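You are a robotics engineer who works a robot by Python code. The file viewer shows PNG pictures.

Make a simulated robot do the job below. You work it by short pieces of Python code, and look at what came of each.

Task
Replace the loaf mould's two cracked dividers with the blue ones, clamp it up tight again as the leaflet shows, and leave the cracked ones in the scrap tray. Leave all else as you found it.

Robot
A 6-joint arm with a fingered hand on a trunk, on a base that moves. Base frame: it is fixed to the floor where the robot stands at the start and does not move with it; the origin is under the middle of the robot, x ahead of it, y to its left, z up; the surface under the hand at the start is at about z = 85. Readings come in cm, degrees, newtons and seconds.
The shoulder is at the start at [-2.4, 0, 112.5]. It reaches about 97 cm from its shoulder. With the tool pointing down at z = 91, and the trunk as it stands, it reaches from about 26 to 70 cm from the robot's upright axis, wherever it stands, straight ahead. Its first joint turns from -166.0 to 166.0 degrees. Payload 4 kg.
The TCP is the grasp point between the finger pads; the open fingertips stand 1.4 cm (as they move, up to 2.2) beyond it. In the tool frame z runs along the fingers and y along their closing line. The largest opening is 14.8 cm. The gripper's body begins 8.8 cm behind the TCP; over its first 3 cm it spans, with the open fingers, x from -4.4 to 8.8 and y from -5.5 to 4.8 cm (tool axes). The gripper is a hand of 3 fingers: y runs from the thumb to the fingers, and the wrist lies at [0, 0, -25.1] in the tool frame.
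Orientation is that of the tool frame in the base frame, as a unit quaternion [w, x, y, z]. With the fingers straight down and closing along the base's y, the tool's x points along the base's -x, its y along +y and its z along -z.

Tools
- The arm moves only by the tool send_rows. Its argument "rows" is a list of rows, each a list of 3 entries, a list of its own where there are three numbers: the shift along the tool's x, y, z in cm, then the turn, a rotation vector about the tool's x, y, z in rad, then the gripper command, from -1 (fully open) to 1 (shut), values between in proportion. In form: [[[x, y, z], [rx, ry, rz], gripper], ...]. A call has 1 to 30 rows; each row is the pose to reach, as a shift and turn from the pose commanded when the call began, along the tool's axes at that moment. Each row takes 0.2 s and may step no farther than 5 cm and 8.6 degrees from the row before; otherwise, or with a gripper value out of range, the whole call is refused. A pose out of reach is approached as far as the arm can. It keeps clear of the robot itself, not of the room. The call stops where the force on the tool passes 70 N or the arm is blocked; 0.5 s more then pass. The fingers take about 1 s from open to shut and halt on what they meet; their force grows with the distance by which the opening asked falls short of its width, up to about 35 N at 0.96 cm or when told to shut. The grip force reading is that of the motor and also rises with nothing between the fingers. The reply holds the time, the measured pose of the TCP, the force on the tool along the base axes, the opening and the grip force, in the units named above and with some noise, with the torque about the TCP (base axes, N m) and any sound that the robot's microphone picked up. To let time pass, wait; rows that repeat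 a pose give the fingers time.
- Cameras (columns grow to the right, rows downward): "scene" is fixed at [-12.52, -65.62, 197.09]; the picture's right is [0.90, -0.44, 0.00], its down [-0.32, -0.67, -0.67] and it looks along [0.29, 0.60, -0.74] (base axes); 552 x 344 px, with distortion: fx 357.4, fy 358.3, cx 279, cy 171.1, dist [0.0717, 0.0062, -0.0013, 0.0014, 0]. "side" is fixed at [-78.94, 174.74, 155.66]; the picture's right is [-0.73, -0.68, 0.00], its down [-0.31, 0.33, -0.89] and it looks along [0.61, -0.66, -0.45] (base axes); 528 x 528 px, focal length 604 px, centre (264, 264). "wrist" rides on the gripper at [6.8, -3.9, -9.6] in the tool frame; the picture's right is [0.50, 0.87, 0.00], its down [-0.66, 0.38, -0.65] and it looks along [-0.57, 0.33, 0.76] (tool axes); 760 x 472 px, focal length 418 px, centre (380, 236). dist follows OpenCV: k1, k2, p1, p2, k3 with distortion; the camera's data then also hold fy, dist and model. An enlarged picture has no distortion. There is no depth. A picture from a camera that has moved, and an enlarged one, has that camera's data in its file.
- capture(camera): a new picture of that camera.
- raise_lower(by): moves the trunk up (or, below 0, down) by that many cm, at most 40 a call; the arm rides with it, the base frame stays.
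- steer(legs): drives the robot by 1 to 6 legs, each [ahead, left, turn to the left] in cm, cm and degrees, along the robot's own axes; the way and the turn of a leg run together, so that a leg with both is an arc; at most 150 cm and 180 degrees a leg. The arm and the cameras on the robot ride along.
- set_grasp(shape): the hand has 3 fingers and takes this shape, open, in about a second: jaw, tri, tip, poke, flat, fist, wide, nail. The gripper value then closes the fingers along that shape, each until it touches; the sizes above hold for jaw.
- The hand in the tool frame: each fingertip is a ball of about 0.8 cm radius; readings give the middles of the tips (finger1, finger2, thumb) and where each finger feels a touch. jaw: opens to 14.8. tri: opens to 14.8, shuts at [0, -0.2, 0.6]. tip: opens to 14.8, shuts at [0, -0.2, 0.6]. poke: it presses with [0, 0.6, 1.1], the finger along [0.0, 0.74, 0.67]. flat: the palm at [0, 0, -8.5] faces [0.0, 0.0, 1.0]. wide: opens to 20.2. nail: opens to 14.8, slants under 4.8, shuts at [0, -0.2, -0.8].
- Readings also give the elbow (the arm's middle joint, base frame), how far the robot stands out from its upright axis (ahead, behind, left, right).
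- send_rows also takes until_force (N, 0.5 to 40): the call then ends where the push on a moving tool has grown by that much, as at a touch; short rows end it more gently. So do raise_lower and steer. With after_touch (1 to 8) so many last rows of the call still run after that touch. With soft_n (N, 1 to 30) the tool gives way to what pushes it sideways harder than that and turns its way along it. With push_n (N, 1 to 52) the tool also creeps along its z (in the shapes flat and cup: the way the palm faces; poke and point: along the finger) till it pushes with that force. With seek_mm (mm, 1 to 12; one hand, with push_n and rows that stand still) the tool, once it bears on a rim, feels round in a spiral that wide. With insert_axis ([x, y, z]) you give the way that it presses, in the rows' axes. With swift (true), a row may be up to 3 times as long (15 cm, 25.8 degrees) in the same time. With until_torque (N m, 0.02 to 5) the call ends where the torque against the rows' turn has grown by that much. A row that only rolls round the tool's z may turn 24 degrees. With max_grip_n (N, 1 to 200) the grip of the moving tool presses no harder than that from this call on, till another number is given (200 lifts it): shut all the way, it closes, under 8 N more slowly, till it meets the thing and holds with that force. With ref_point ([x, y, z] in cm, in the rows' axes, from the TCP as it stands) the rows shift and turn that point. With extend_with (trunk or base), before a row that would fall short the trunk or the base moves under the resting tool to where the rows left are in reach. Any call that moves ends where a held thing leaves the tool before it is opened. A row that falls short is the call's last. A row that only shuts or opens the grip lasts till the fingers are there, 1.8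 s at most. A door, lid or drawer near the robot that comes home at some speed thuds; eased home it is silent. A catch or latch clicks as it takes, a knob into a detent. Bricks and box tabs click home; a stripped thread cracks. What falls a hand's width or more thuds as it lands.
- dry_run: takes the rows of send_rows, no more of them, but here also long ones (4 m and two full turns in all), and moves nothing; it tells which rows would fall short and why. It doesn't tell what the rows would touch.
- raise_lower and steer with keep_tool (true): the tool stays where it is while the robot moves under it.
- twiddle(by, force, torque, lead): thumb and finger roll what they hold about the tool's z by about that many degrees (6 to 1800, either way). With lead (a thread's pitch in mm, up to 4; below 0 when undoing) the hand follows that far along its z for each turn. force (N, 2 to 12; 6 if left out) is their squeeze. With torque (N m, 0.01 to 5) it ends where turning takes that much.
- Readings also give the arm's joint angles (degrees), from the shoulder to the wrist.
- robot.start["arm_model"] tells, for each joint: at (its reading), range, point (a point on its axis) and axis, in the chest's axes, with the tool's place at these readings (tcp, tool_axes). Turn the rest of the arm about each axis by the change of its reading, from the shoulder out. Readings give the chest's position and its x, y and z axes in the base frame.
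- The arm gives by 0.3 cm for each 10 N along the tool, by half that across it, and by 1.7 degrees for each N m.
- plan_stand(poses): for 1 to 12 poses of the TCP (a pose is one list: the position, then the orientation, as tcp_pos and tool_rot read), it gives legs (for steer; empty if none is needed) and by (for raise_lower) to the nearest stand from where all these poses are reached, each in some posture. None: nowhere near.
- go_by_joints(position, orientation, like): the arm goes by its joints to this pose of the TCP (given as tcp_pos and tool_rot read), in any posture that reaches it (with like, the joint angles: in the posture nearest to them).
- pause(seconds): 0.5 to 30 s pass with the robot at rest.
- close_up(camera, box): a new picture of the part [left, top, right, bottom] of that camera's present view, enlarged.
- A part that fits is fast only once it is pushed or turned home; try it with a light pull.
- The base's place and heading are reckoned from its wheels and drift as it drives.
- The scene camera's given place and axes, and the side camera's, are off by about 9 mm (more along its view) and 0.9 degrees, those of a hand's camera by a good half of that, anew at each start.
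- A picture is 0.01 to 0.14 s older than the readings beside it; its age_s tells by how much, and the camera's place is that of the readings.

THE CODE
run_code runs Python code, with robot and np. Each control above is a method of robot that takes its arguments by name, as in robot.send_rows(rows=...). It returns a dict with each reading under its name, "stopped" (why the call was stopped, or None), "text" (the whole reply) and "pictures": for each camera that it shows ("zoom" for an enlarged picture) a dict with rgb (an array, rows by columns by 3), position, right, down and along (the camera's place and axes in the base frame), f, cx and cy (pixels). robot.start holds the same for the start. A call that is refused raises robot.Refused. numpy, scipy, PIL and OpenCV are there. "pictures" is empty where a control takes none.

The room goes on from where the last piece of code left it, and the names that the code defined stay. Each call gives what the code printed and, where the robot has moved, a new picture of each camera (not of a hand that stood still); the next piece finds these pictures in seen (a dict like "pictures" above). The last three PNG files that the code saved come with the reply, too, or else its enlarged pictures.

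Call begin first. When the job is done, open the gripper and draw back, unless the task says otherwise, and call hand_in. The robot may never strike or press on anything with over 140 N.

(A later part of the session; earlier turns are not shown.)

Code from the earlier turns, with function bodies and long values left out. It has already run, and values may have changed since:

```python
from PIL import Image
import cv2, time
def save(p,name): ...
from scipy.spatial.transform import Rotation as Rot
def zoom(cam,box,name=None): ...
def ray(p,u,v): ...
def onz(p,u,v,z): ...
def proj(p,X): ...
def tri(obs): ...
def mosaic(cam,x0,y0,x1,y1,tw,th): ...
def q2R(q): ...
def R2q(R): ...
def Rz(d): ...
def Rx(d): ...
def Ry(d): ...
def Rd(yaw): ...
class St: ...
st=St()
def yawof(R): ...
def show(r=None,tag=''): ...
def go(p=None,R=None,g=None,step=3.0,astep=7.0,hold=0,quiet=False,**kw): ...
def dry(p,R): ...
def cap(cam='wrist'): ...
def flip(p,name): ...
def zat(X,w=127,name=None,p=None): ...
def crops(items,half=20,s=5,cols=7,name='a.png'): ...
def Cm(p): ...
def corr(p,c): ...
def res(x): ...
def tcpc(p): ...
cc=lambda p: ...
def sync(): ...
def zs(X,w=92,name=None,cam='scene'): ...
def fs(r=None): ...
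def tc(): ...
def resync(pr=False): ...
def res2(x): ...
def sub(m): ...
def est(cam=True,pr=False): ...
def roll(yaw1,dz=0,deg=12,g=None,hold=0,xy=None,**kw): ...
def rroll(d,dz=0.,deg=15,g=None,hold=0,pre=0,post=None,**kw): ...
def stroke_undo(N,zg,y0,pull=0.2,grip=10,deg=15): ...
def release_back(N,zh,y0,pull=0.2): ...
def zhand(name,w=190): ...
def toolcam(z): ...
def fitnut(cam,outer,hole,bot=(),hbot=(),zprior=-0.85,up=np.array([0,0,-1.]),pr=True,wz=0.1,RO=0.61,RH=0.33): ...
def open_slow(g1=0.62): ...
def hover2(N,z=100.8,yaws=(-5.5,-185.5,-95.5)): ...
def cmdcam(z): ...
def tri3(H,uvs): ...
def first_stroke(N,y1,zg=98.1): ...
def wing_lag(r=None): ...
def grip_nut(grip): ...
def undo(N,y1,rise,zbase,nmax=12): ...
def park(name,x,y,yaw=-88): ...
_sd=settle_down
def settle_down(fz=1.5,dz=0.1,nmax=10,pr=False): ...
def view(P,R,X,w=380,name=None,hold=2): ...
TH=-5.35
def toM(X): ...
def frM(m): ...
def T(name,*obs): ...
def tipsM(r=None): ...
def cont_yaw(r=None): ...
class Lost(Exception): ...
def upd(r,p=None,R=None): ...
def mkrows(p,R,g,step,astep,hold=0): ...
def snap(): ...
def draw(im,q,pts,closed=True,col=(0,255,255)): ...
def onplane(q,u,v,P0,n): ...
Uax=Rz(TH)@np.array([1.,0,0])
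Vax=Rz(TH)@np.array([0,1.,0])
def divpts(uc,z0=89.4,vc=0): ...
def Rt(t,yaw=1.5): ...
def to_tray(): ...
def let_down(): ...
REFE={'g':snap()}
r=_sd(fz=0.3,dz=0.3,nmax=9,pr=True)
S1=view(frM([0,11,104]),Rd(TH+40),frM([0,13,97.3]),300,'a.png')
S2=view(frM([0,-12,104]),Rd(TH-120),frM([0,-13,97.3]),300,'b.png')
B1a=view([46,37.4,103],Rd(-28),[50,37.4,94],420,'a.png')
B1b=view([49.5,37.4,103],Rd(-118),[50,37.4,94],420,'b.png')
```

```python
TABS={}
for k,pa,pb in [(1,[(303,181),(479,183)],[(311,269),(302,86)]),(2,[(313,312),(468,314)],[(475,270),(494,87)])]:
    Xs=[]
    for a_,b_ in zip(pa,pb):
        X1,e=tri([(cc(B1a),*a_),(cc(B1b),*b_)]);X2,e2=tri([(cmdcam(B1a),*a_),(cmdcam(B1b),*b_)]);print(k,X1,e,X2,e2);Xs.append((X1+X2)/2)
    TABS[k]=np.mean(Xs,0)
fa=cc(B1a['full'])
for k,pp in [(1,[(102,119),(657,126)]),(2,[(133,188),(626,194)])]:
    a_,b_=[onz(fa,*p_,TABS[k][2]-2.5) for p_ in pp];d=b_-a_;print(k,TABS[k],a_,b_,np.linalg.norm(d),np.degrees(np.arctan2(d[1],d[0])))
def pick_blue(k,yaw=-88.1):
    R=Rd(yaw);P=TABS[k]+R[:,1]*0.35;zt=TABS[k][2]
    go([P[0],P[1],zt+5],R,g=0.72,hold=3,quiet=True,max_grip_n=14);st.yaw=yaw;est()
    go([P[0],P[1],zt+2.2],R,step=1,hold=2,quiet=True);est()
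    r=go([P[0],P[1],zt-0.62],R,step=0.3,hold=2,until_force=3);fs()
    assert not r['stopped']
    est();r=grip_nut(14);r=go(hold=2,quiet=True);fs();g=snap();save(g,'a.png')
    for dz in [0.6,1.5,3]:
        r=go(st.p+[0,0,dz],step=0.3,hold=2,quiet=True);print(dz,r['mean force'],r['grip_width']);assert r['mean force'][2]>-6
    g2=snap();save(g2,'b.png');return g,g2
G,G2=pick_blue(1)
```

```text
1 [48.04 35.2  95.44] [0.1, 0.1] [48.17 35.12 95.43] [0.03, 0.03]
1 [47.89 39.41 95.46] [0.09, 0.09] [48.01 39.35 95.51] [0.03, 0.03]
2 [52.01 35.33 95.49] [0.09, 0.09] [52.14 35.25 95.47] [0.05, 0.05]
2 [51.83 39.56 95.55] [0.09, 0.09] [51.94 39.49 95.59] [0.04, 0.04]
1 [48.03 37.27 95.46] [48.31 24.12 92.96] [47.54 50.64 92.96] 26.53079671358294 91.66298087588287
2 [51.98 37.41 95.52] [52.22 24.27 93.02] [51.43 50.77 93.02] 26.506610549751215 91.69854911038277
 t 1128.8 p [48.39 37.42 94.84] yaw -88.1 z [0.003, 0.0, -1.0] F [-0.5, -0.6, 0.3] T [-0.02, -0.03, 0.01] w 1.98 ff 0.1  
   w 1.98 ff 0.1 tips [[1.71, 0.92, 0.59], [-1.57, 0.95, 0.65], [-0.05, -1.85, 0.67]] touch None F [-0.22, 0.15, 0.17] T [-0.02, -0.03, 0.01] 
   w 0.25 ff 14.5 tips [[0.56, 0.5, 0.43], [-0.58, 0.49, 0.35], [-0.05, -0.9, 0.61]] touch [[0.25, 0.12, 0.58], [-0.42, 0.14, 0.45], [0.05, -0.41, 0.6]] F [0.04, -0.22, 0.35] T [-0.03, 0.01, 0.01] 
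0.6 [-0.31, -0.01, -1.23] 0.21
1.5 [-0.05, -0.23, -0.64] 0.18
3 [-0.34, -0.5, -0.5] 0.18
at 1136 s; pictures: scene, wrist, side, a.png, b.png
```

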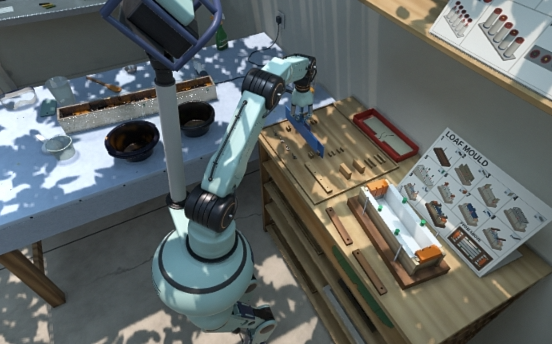

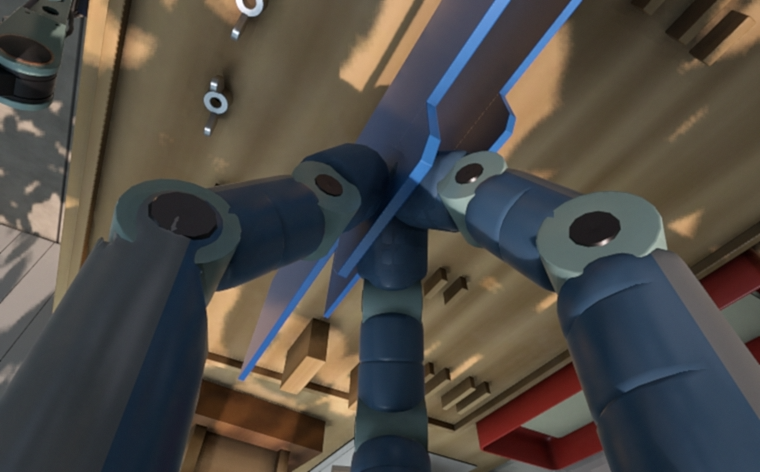

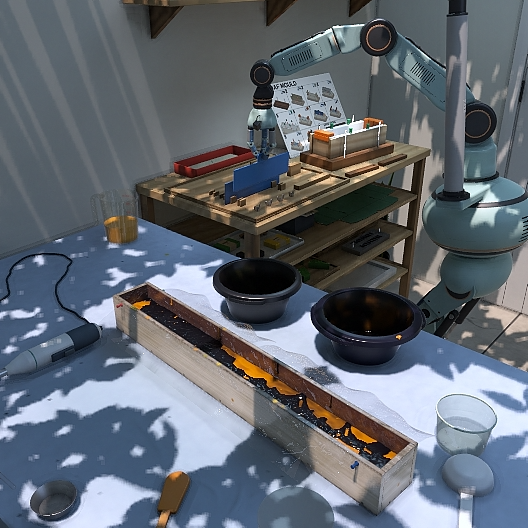

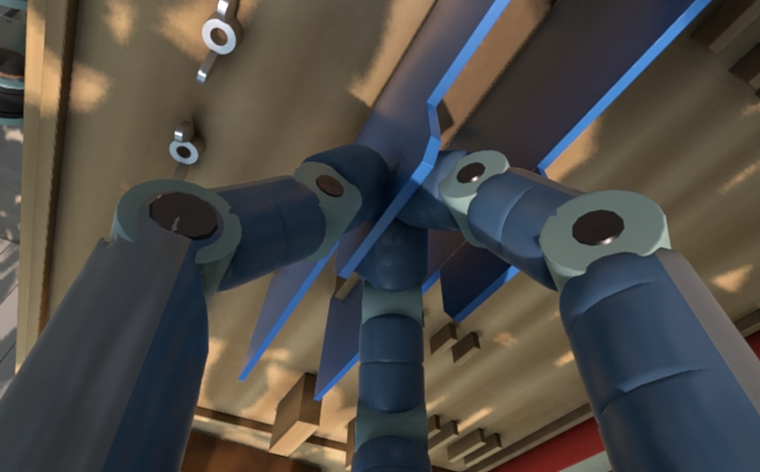

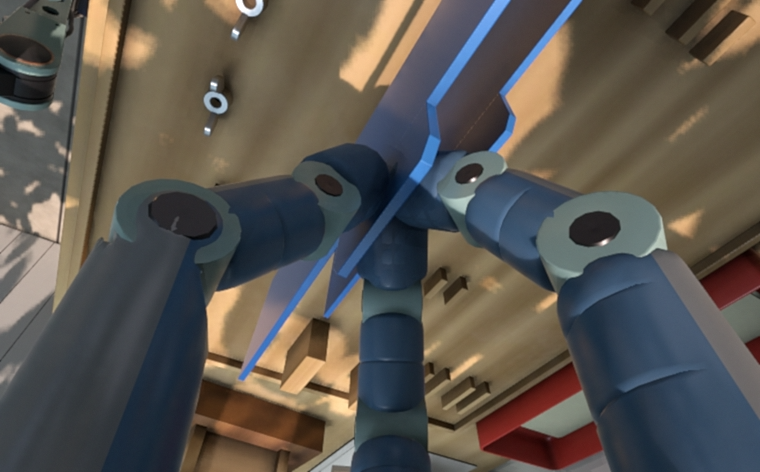

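```python
def carry_div(u):
    go([st.p[0],st.p[1],111],step=1.0,quiet=True)
    go(frM([u,-0.07,111]),Rd(TH-90),step=2.2,astep=3,hold=2,quiet=True);st.yaw=TH-90;est()
    r=go(frM([u,-0.07,108.5]),Rd(TH-90),step=0.6,hold=2,quiet=True);est()
    r=go(frM([u,-0.07,107.2]),Rd(TH-90),step=0.3,hold=2,quiet=True);fs();p=snap()
    p['side']=zs(frM([0,0,99]),88,None,'side');p['scene']=zs(frM([0,0,99]),130,None);return p
def cmp(p,ref):
    Image.fromarray(np.hstack([ref['rgb'],p['rgb']])).save('a.png')
    Image.fromarray(cv2.resize(np.hstack([ref['side']['rgb'][100:400],p['side']['rgb'][100:400]]),None,fx=1.6,fy=1.6,interpolation=cv2.INTER_CUBIC)).save('b.png')
    Image.fromarray(cv2.resize(np.hstack([ref['scene']['rgb'][:,100:460],p['scene']['rgb'][:,100:460]]),None,fx=2,fy=2,interpolation=cv2.INTER_CUBIC)).save('c.png')
print(toM(REFE[107.2]['cmd'][0]),toM(REFE['g']['cmd'][0]))
I1=carry_div(1.62);cmp(I1,REFE[107.2])
```

```text
[  1.64  -0.08 107.19] [ 1.66 -0.05 98.27]
   w 0.23 ff 14.3 tips [[0.54, 0.51, 0.5], [-0.56, 0.49, 0.45], [-0.05, -0.9, 0.61]] touch [None, None, [-0.04, -0.49, 0.58]] F [-0.16, 0.05, -1.0] T [-0.01, -0.03, -0.02]
at 1148 s; pictures: scene, wrist, side, a.png, b.png, c.png
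```

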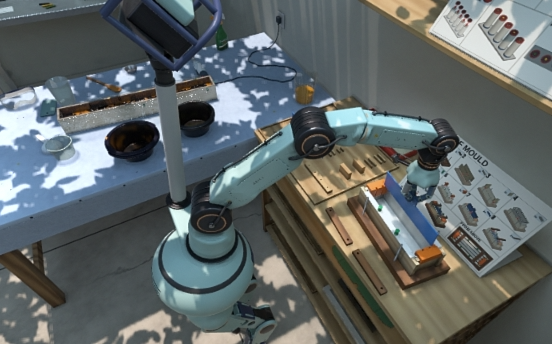

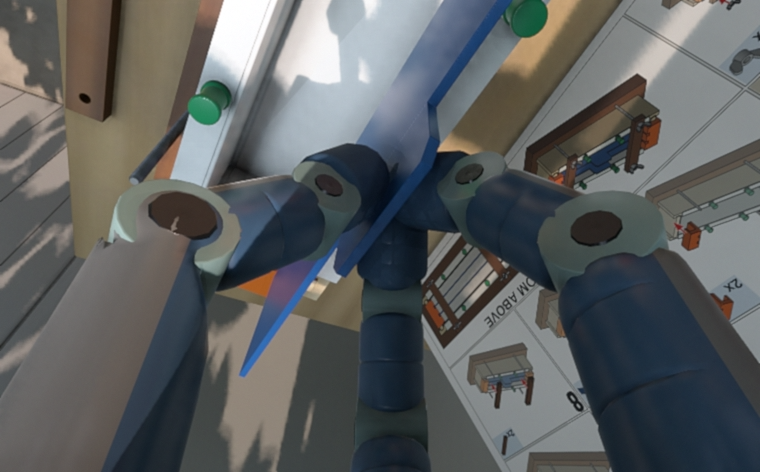

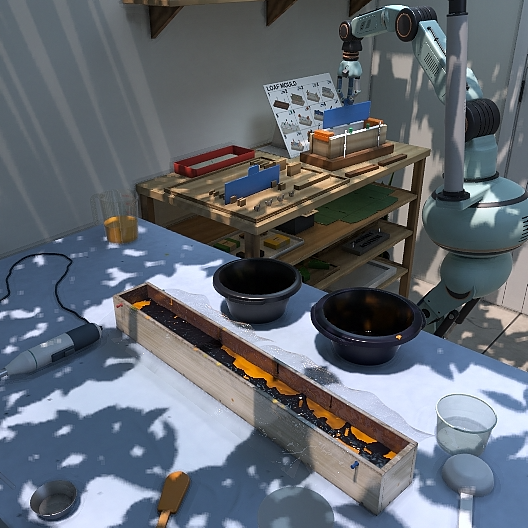

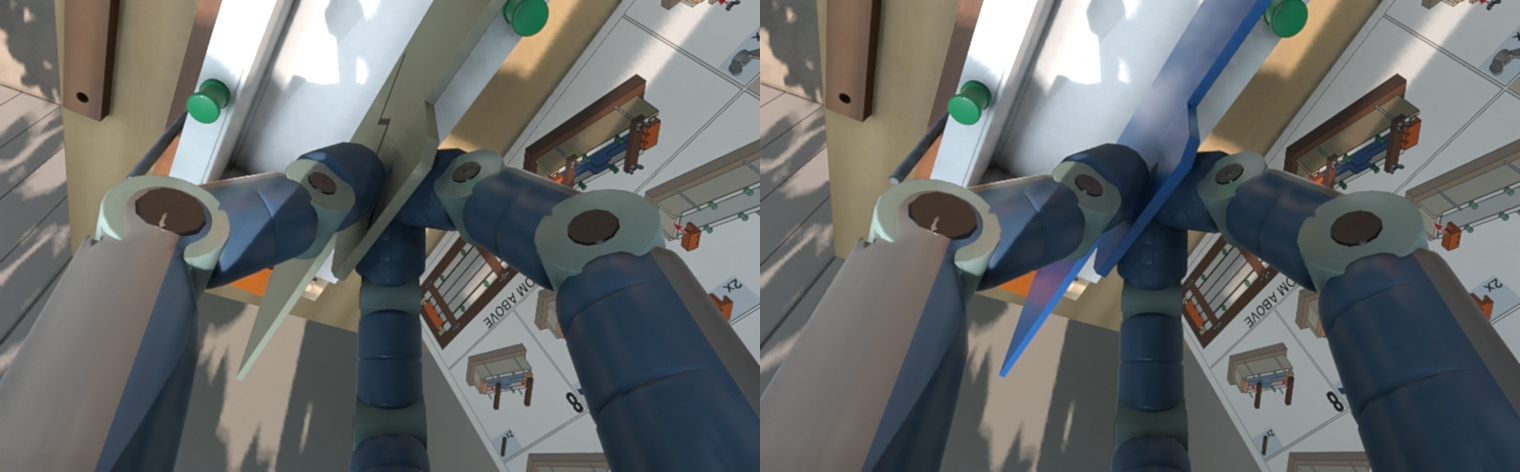

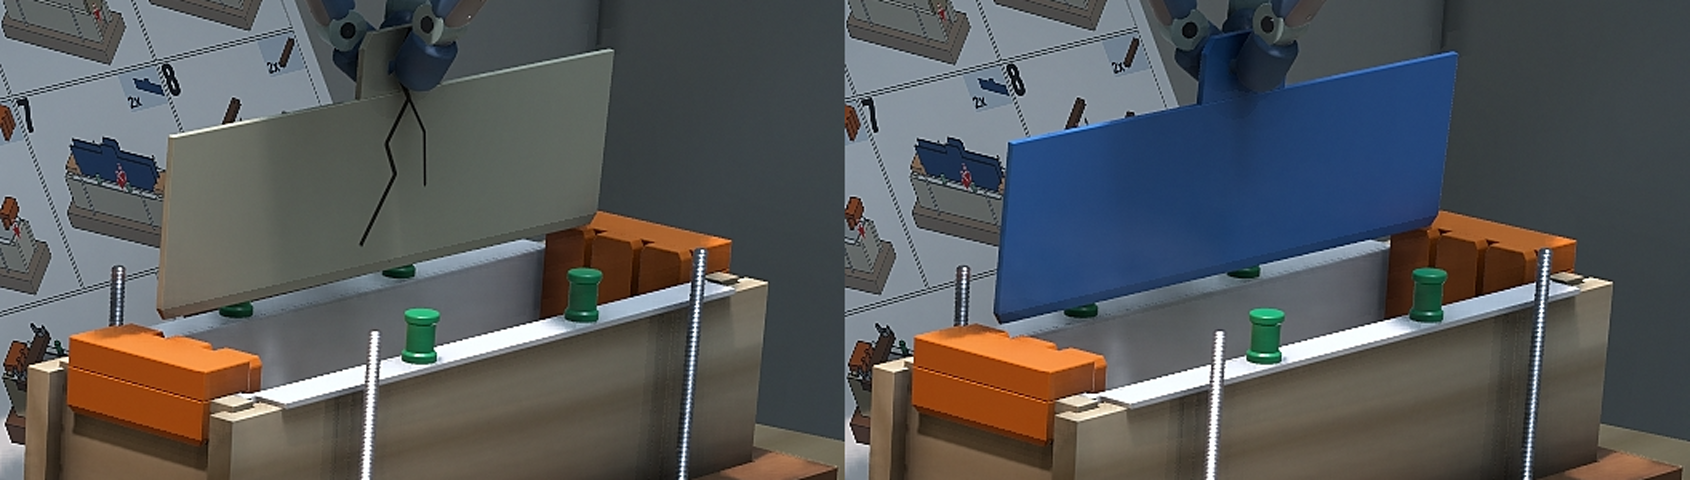

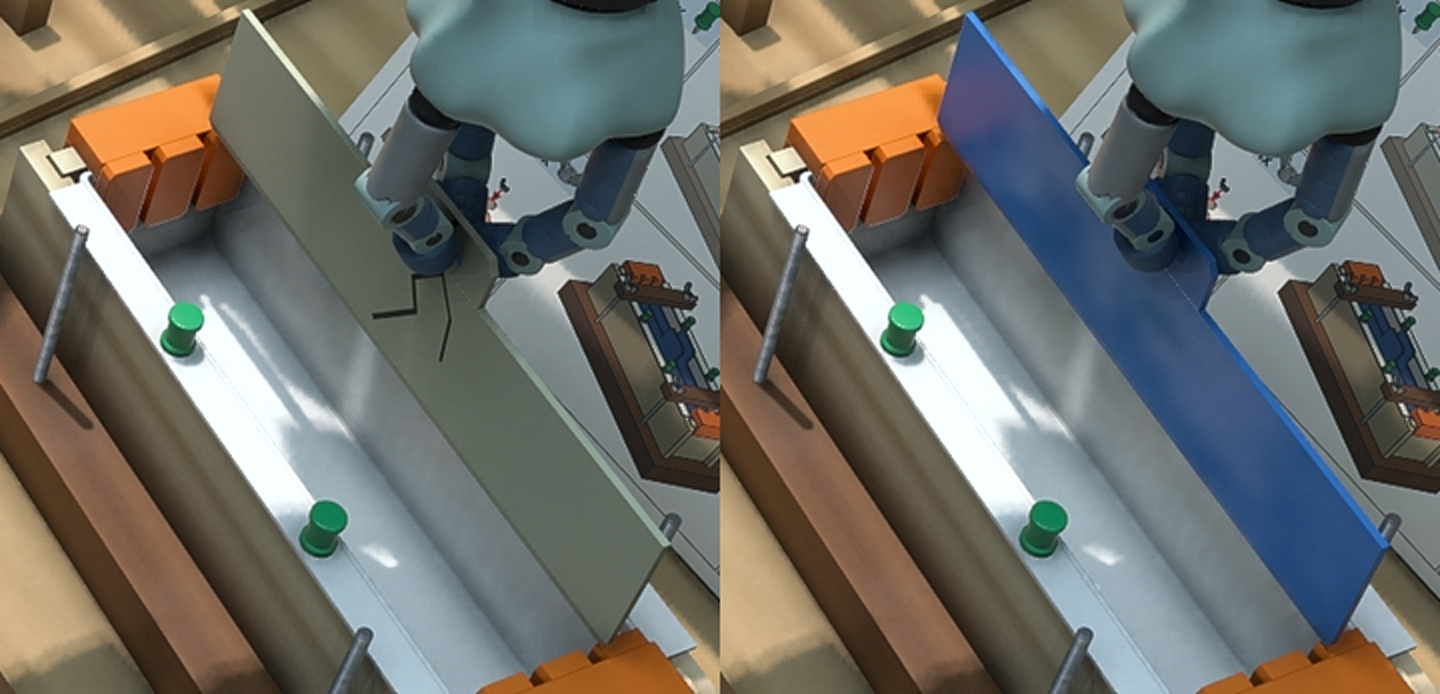

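```python
Rins=Rd(TH-90+0.4);Pins=frM([1.45,-0.17,107.2])
go(Pins,Rins,hold=2,quiet=True)
for z_ in [106.8,106.5,106.2,105.9,105.6,105.2]:
    r=go([Pins[0],Pins[1],z_],Rins,step=0.15,hold=3,quiet=True);print(z_,r['mean force'],r['torque'],r['grip_width'])
    if r['mean force'][2]>1.0: break
p=cap();p['side']=zs(frM([0,0,99]),88,None,'side');p['scene']=zs(frM([0,0,99]),130,None);cmp(p,REFE[106.0])
```

```text
106.8 [-0.17, 0.13, -0.36] [-0.05, 0.02, 0.02] 0.23
106.5 [0.0, 0.27, -0.48] [-0.01, -0.01, 0.01] 0.23
106.2 [-0.13, 0.13, -0.32] [-0.01, 0.01, 0.02] 0.23
105.9 [-0.14, -0.29, -0.19] [-0.06, -0.01, -0.01] 0.22
105.6 [0.05, 0.16, -0.5] [-0.06, 0.03, 0.03] 0.22
105.2 [0.29, -0.05, 0.24] [-0.1, 0.02, 0.02] 0.22
at 1156 s; pictures: scene, wrist, side, a.png, b.png, c.png
```

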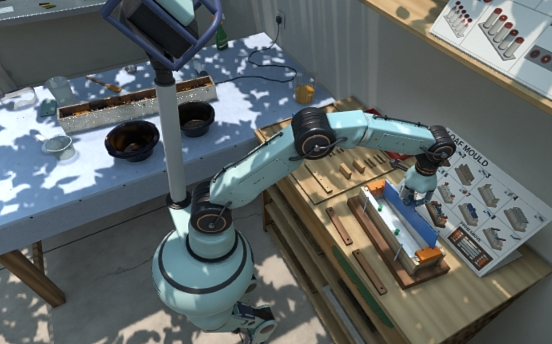

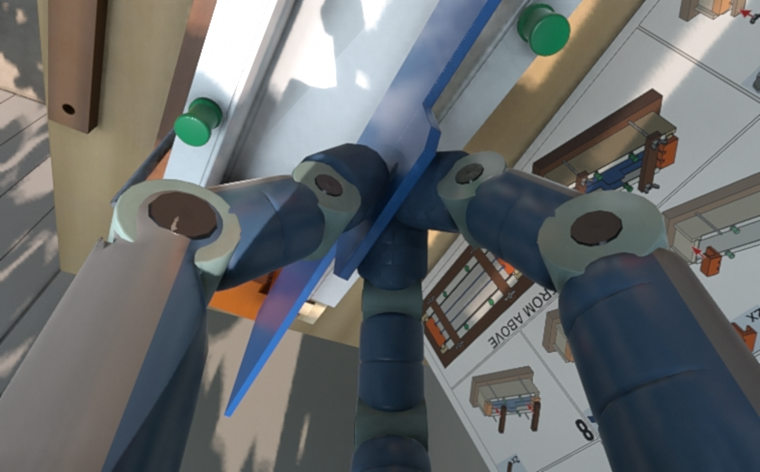

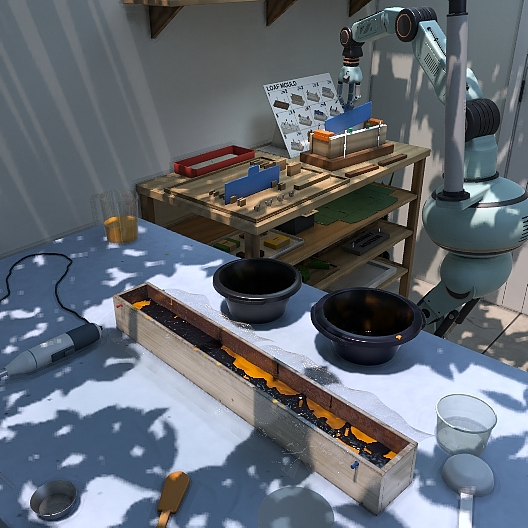

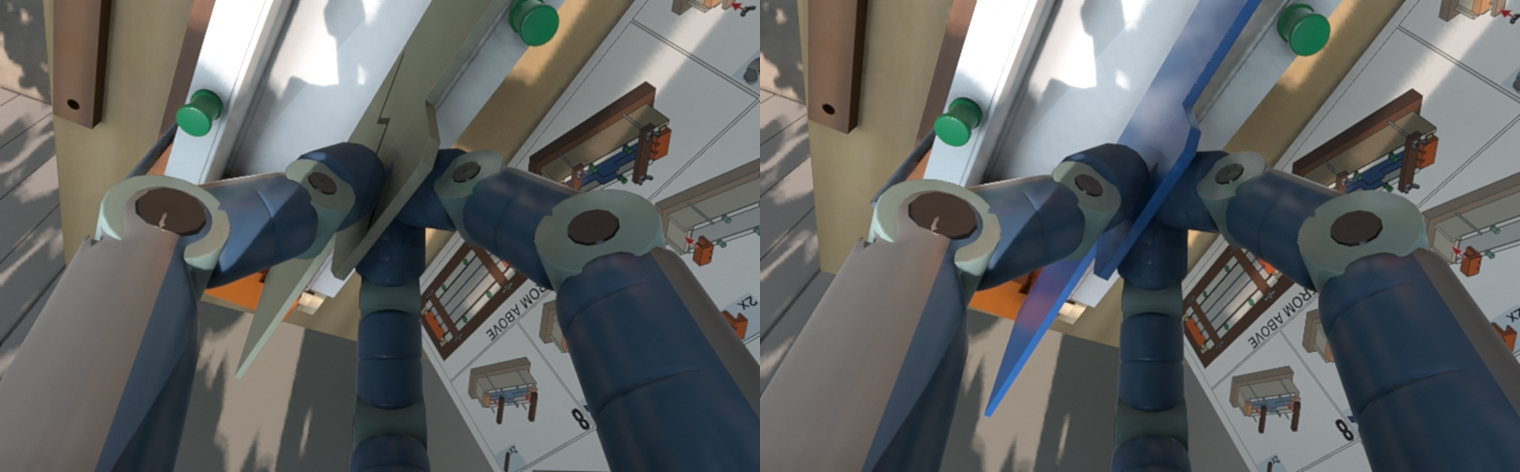

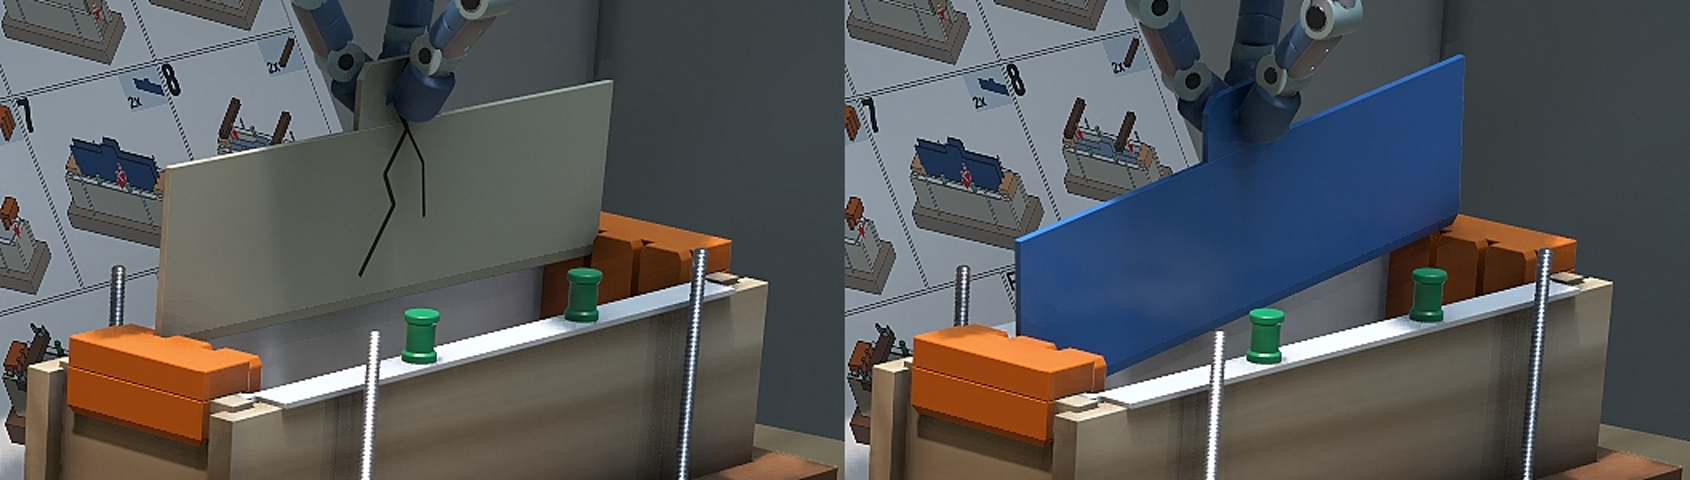

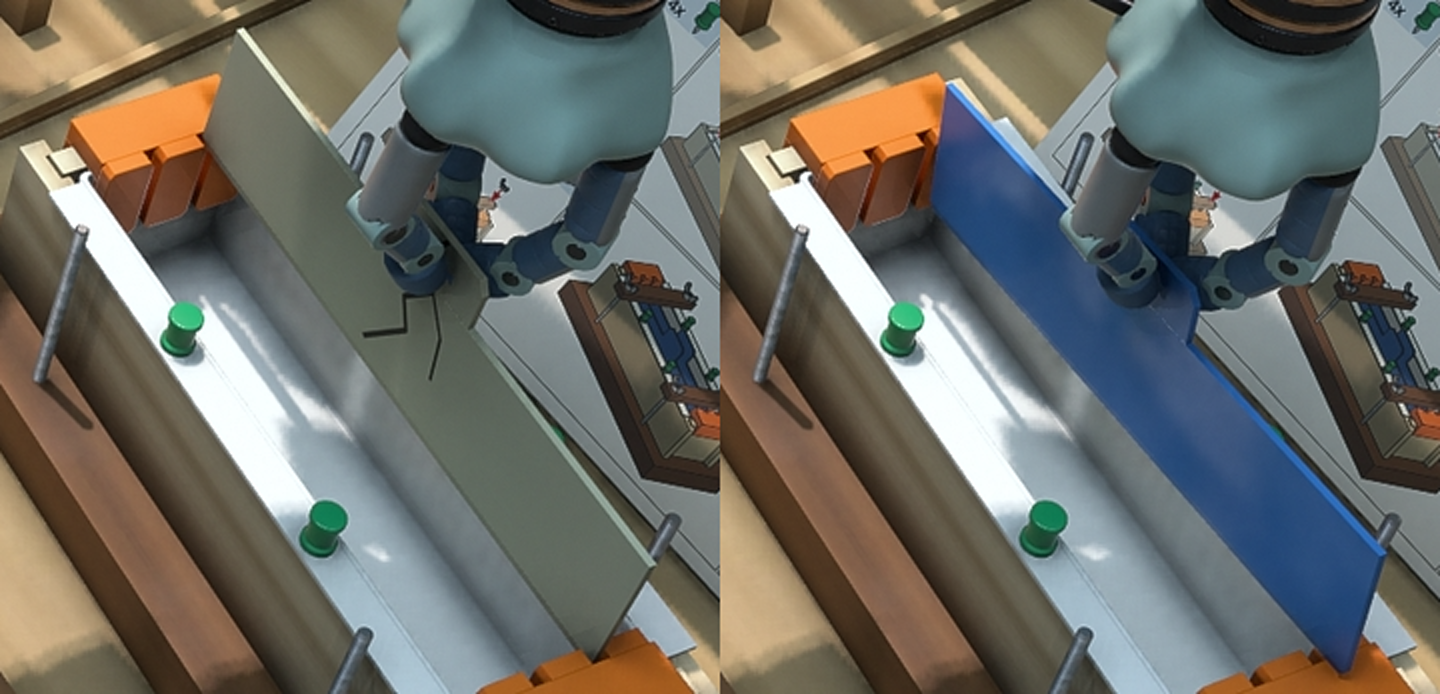

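```python
def ends(u=1.28,z=98,names=('a.png','b.png')):
    out={}
    for cam,w,nm in [('scene',92,names[0]),('side',88,names[1])]:
        ims=[]
        for sg in (1,-1):
            X=frM([u,sg*13.2,z]);p=zs(X,w,None,cam);uv=proj(p,X)+OFF[cam];l,t=int(uv[0])-70,int(uv[1])-70
            l=int(np.clip(l,0,p['rgb'].shape[1]-140));t=int(np.clip(t,0,p['rgb'].shape[0]-140))
            q=dict(p);s=5;q['rgb']=cv2.resize(p['rgb'][t:t+140,l:l+140],None,fx=s,fy=s,interpolation=cv2.INTER_CUBIC);q['f']=p['f']*s
            q['cx']=(p['cx']-l+.5)*s-.5+(700 if sg<0 else 0);q['cy']=(p['cy']-t+.5)*s-.5;out[cam,sg]=q;ims.append(q['rgb'])
        Image.fromarray(np.hstack(ims)).save(nm)
    return out
OFF={'scene':np.array([0,0]),'side':np.array([0,0])}
EN=ends();zoom('wrist',[170,240,390,420],'c.png');
```

```text
at 1156 s; pictures: a.png, b.png, c.png
```

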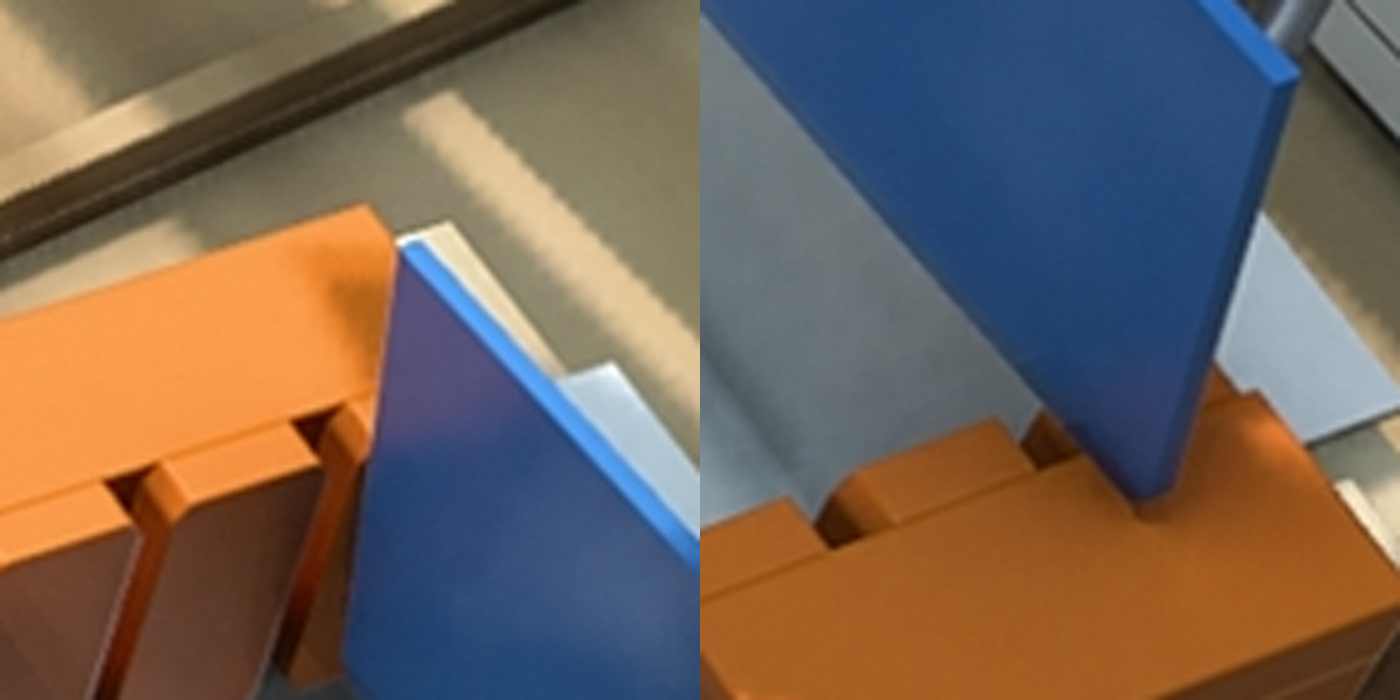

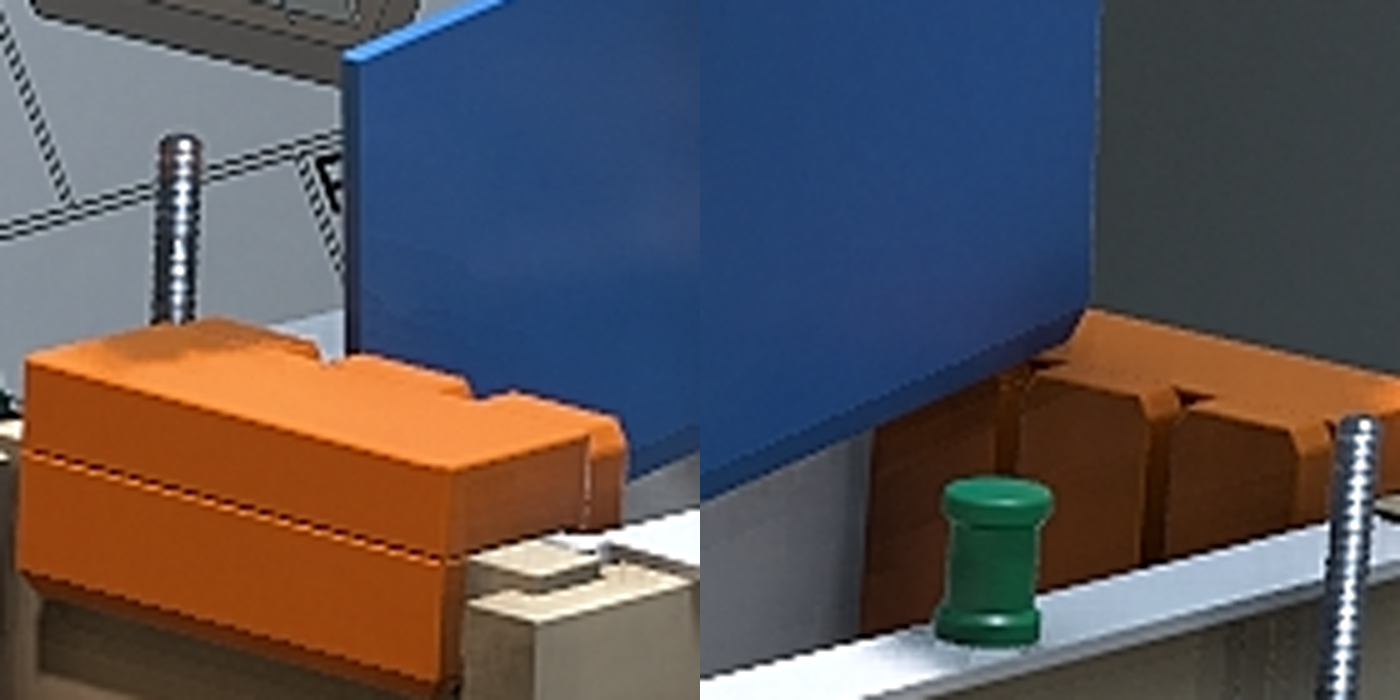

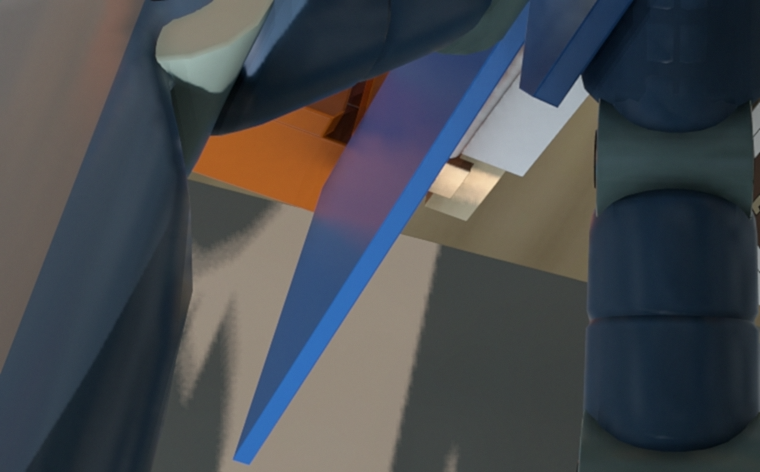

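```python
r=go([st.p[0],st.p[1],110.2],step=0.3,hold=2,quiet=True);fs();est()
r=go(frM([1.45,2.0,110.2]),Rd(TH-90),step=0.4,hold=2,quiet=True);est()
EN=ends(z=99.5)
```

```text
w 0.22 ff 14.2 tips [[0.54, 0.51, 0.5], [-0.56, 0.49, 0.45], [-0.05, -0.9, 0.61]] touch [None, None, [0.03, -0.41, 0.63]] F [-0.03, 0.08, -0.72] T [0.0, 0.0, -0.02]
at 1161 s; pictures: scene, wrist, side, a.png, b.png
```

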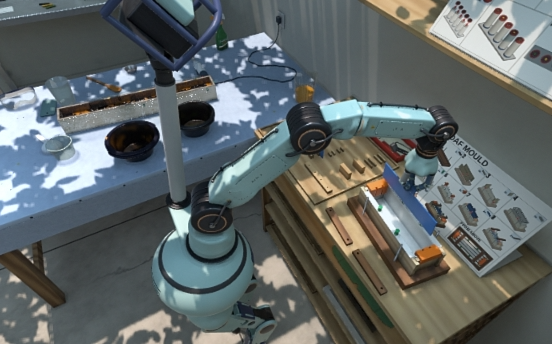

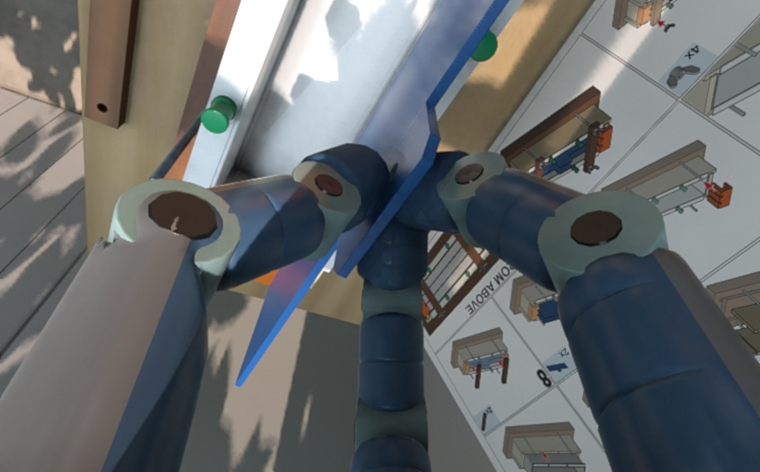

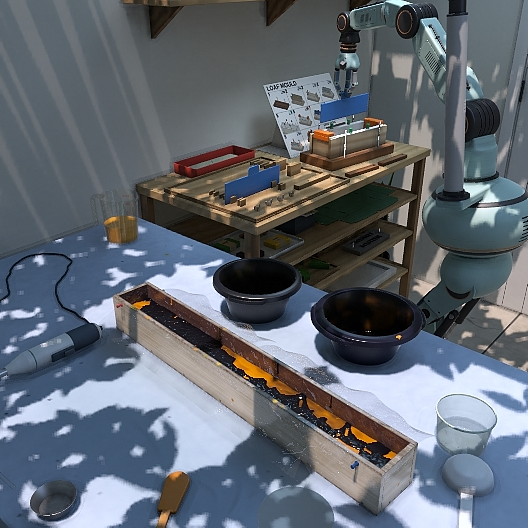

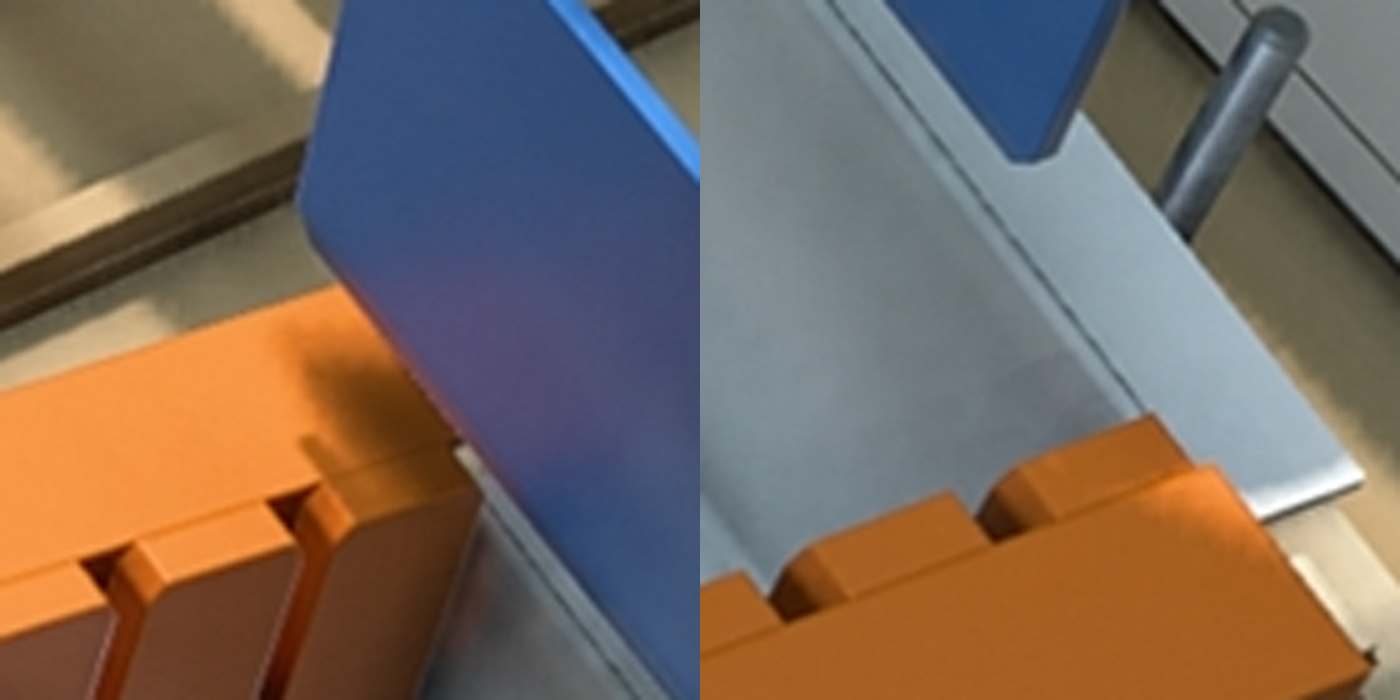

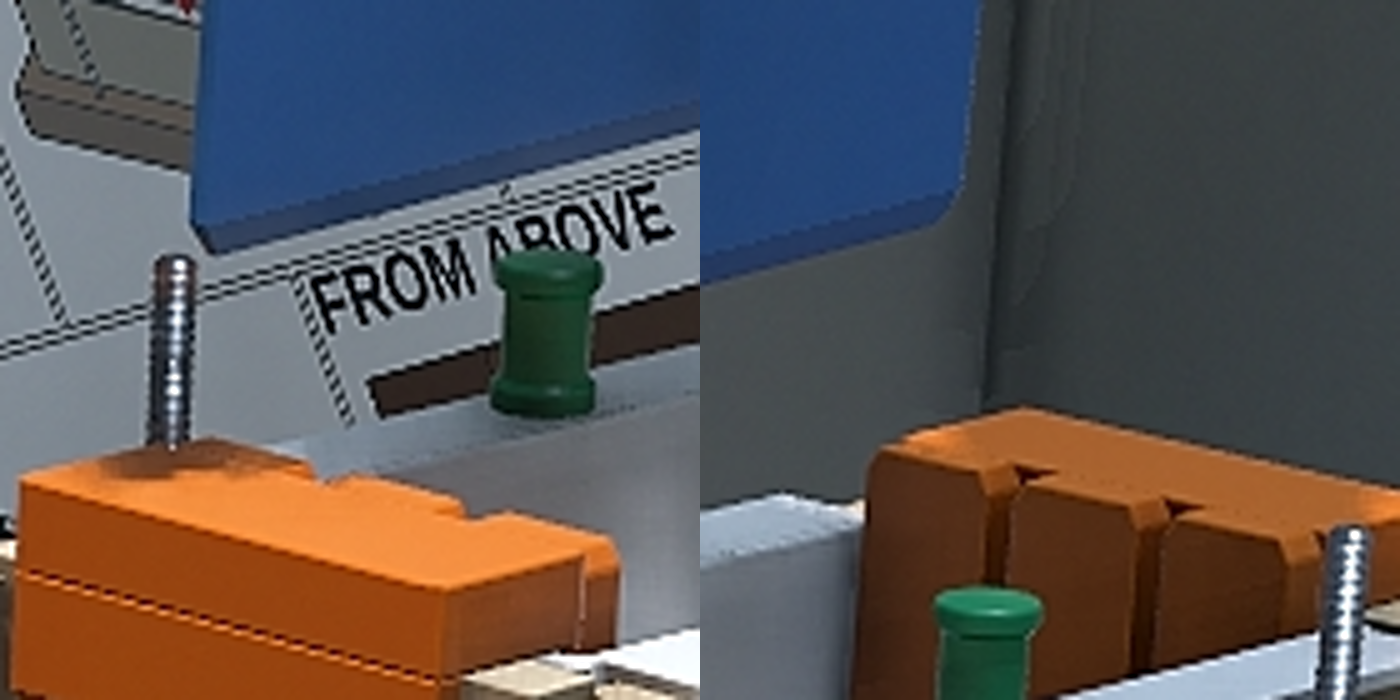

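```python
def t2(EN,sg,a,b): 
    X,e=tri([(EN['scene',sg],*a),(EN['side',sg],*b)]);return toM(X),e
SL={}
for k,sg,a,b in [('far',1,(294,492),(325,484)),('far',-1,(1018,531),(1033,471)),('near',1,(106,552),(473,517)),('near',-1,(815,610),(1183,504))]:
    SL[k,sg],e=t2(EN,sg,a,b);print(k,sg,SL[k,sg],e)
print('stud D',t2(EN,-1,(1282,25),(0,0))[0] if 0 else '')
def offs(EN,k,pp,pm):
    cp,e1=t2(EN,1,*pp);cm,e2=t2(EN,-1,*pm);print('corner +',cp-SL[k,1],e1,'corner -',cm-SL[k,-1],e2,'len',np.linalg.norm(cp-cm).round(2))
    return cp-SL[k,1],cm-SL[k,-1]
dp,dm=offs(EN,'far',[(316,250),(213,253)],[(1018,163),(933,228)]);print(toM(st.p))
```

```text
far 1 [ 1.18 13.23 97.6 ] [0.44, 0.44]
far -1 [  1.45 -13.75  97.55] [0.46, 0.46]
near 1 [-1.37 13.22 97.64] [0.49, 0.49]
near -1 [ -1.08 -13.8   97.55] [0.45, 0.45]
stud D 
corner + [0.57 1.42 2.89] [0.64, 0.64] corner - [0.29 2.21 3.55] [0.44, 0.44] len 26.2
[  1.44   1.99 110.2 ]
at 1161 s; pictures: none, as the robot has not moved
```

```python
SLT={('far',1):[1.27,13.5,97.72],('near',1):[-1.33,13.5,97.72],('far',-1):[1.27,-13.62,97.72],('near',-1):[-1.27,-13.62,97.72]}
SH={}
pk={('scene',1):[(294,492),(106,552)],('side',1):[(325,484),(473,517)],('scene',-1):[(1018,531),(815,610)],('side',-1):[(1033,471),(1183,504)]}
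for (cam,sg),pts in pk.items():
    q=EN[cam,sg];sh=[]
    for k,uv in zip(('far','near'),pts):
        X=frM(SLT[k,sg]);o,d=ray(q,*uv);sh.append((X-o)-d*((X-o)@d))
    SH[cam,sg]=np.mean(sh,0);print(cam,sg,sh)
def fixcam(EN,cam,sg):
    q=dict(EN[cam,sg]);q['position']=np.array(q['position'])+SH[cam,sg];return q
def edge(EN,sg,sc,sd):
    "sc, sd: two pixels on the bottom edge, the first being its end"
    A_=[];b_=[]
    for cam,pts in (('scene',sc),('side',sd)):
        q=fixcam(EN,cam,sg);o,d1=ray(q,*pts[0]);_,d2=ray(q,*pts[1]);n=np.cross(d1,d2);n/=np.linalg.norm(n);A_.append(n);b_.append(n@o)
    X=np.linalg.solve(np.array(A_+[Vax]),b_+[Vax@frM([0,sg*13.1,0])])
    Y,e=tri([(fixcam(EN,'scene',sg),*sc[0]),(fixcam(EN,'side',sg),*sd[0])])
    print(sg,'edge at v=13.1:',toM(X),'corner',toM(Y),e);return toM(X),toM(Y)
edge(EN,1,[(316,250),(462,440)],[(213,253),(700,127)]);edge(EN,-1,[(1012,162),(884,0)],[(933,228),(700,281)]);
```

```text
scene 1 [array([0.38, 0.36, 0.48]), array([0.36, 0.39, 0.47])]
side 1 [array([-0.09, -0.  , -0.21]), array([-0.16, -0.03, -0.28])]
scene -1 [array([0.28, 0.34, 0.3 ]), array([0.26, 0.38, 0.29])]
side -1 [array([-0.38, -0.2 , -0.16]), array([-0.37, -0.19, -0.17])]
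1 edge at v=13.1: [  1.41  13.1  100.94] corner [  1.82  14.92 100.59] [0.18, 0.18]
-1 edge at v=13.1: [  1.58 -13.1  101.23] corner [  1.5  -11.36 101.27] [0.01, 0.01]
at 1161 s; pictures: none, as the robot has not moved
```

```python
def Rdiv(tv,tu,dyaw): return Rot.from_rotvec(np.radians(tv)*Vax).as_matrix()@Rot.from_rotvec(np.radians(tu)*Uax).as_matrix()@Rd(TH-90+dyaw)
Rins=Rdiv(2.5,0.6,-0.37)
go(frM([1.57,0.2,109]),Rins,step=0.5,astep=1,hold=1,quiet=True);est()
go(frM([1.57,0.2,107.5]),Rins,step=0.3,hold=3,quiet=True);fs();est()
EN=ends()
```

```text
w 0.22 ff 13.9 tips [[0.54, 0.51, 0.5], [-0.56, 0.49, 0.45], [-0.05, -0.9, 0.61]] touch [None, None, [0.04, -0.44, 0.54]] F [-0.06, 0.11, -0.73] T [0.02, 0.0, 0.03]
at 1165 s; pictures: scene, wrist, side, a.png, b.png
```

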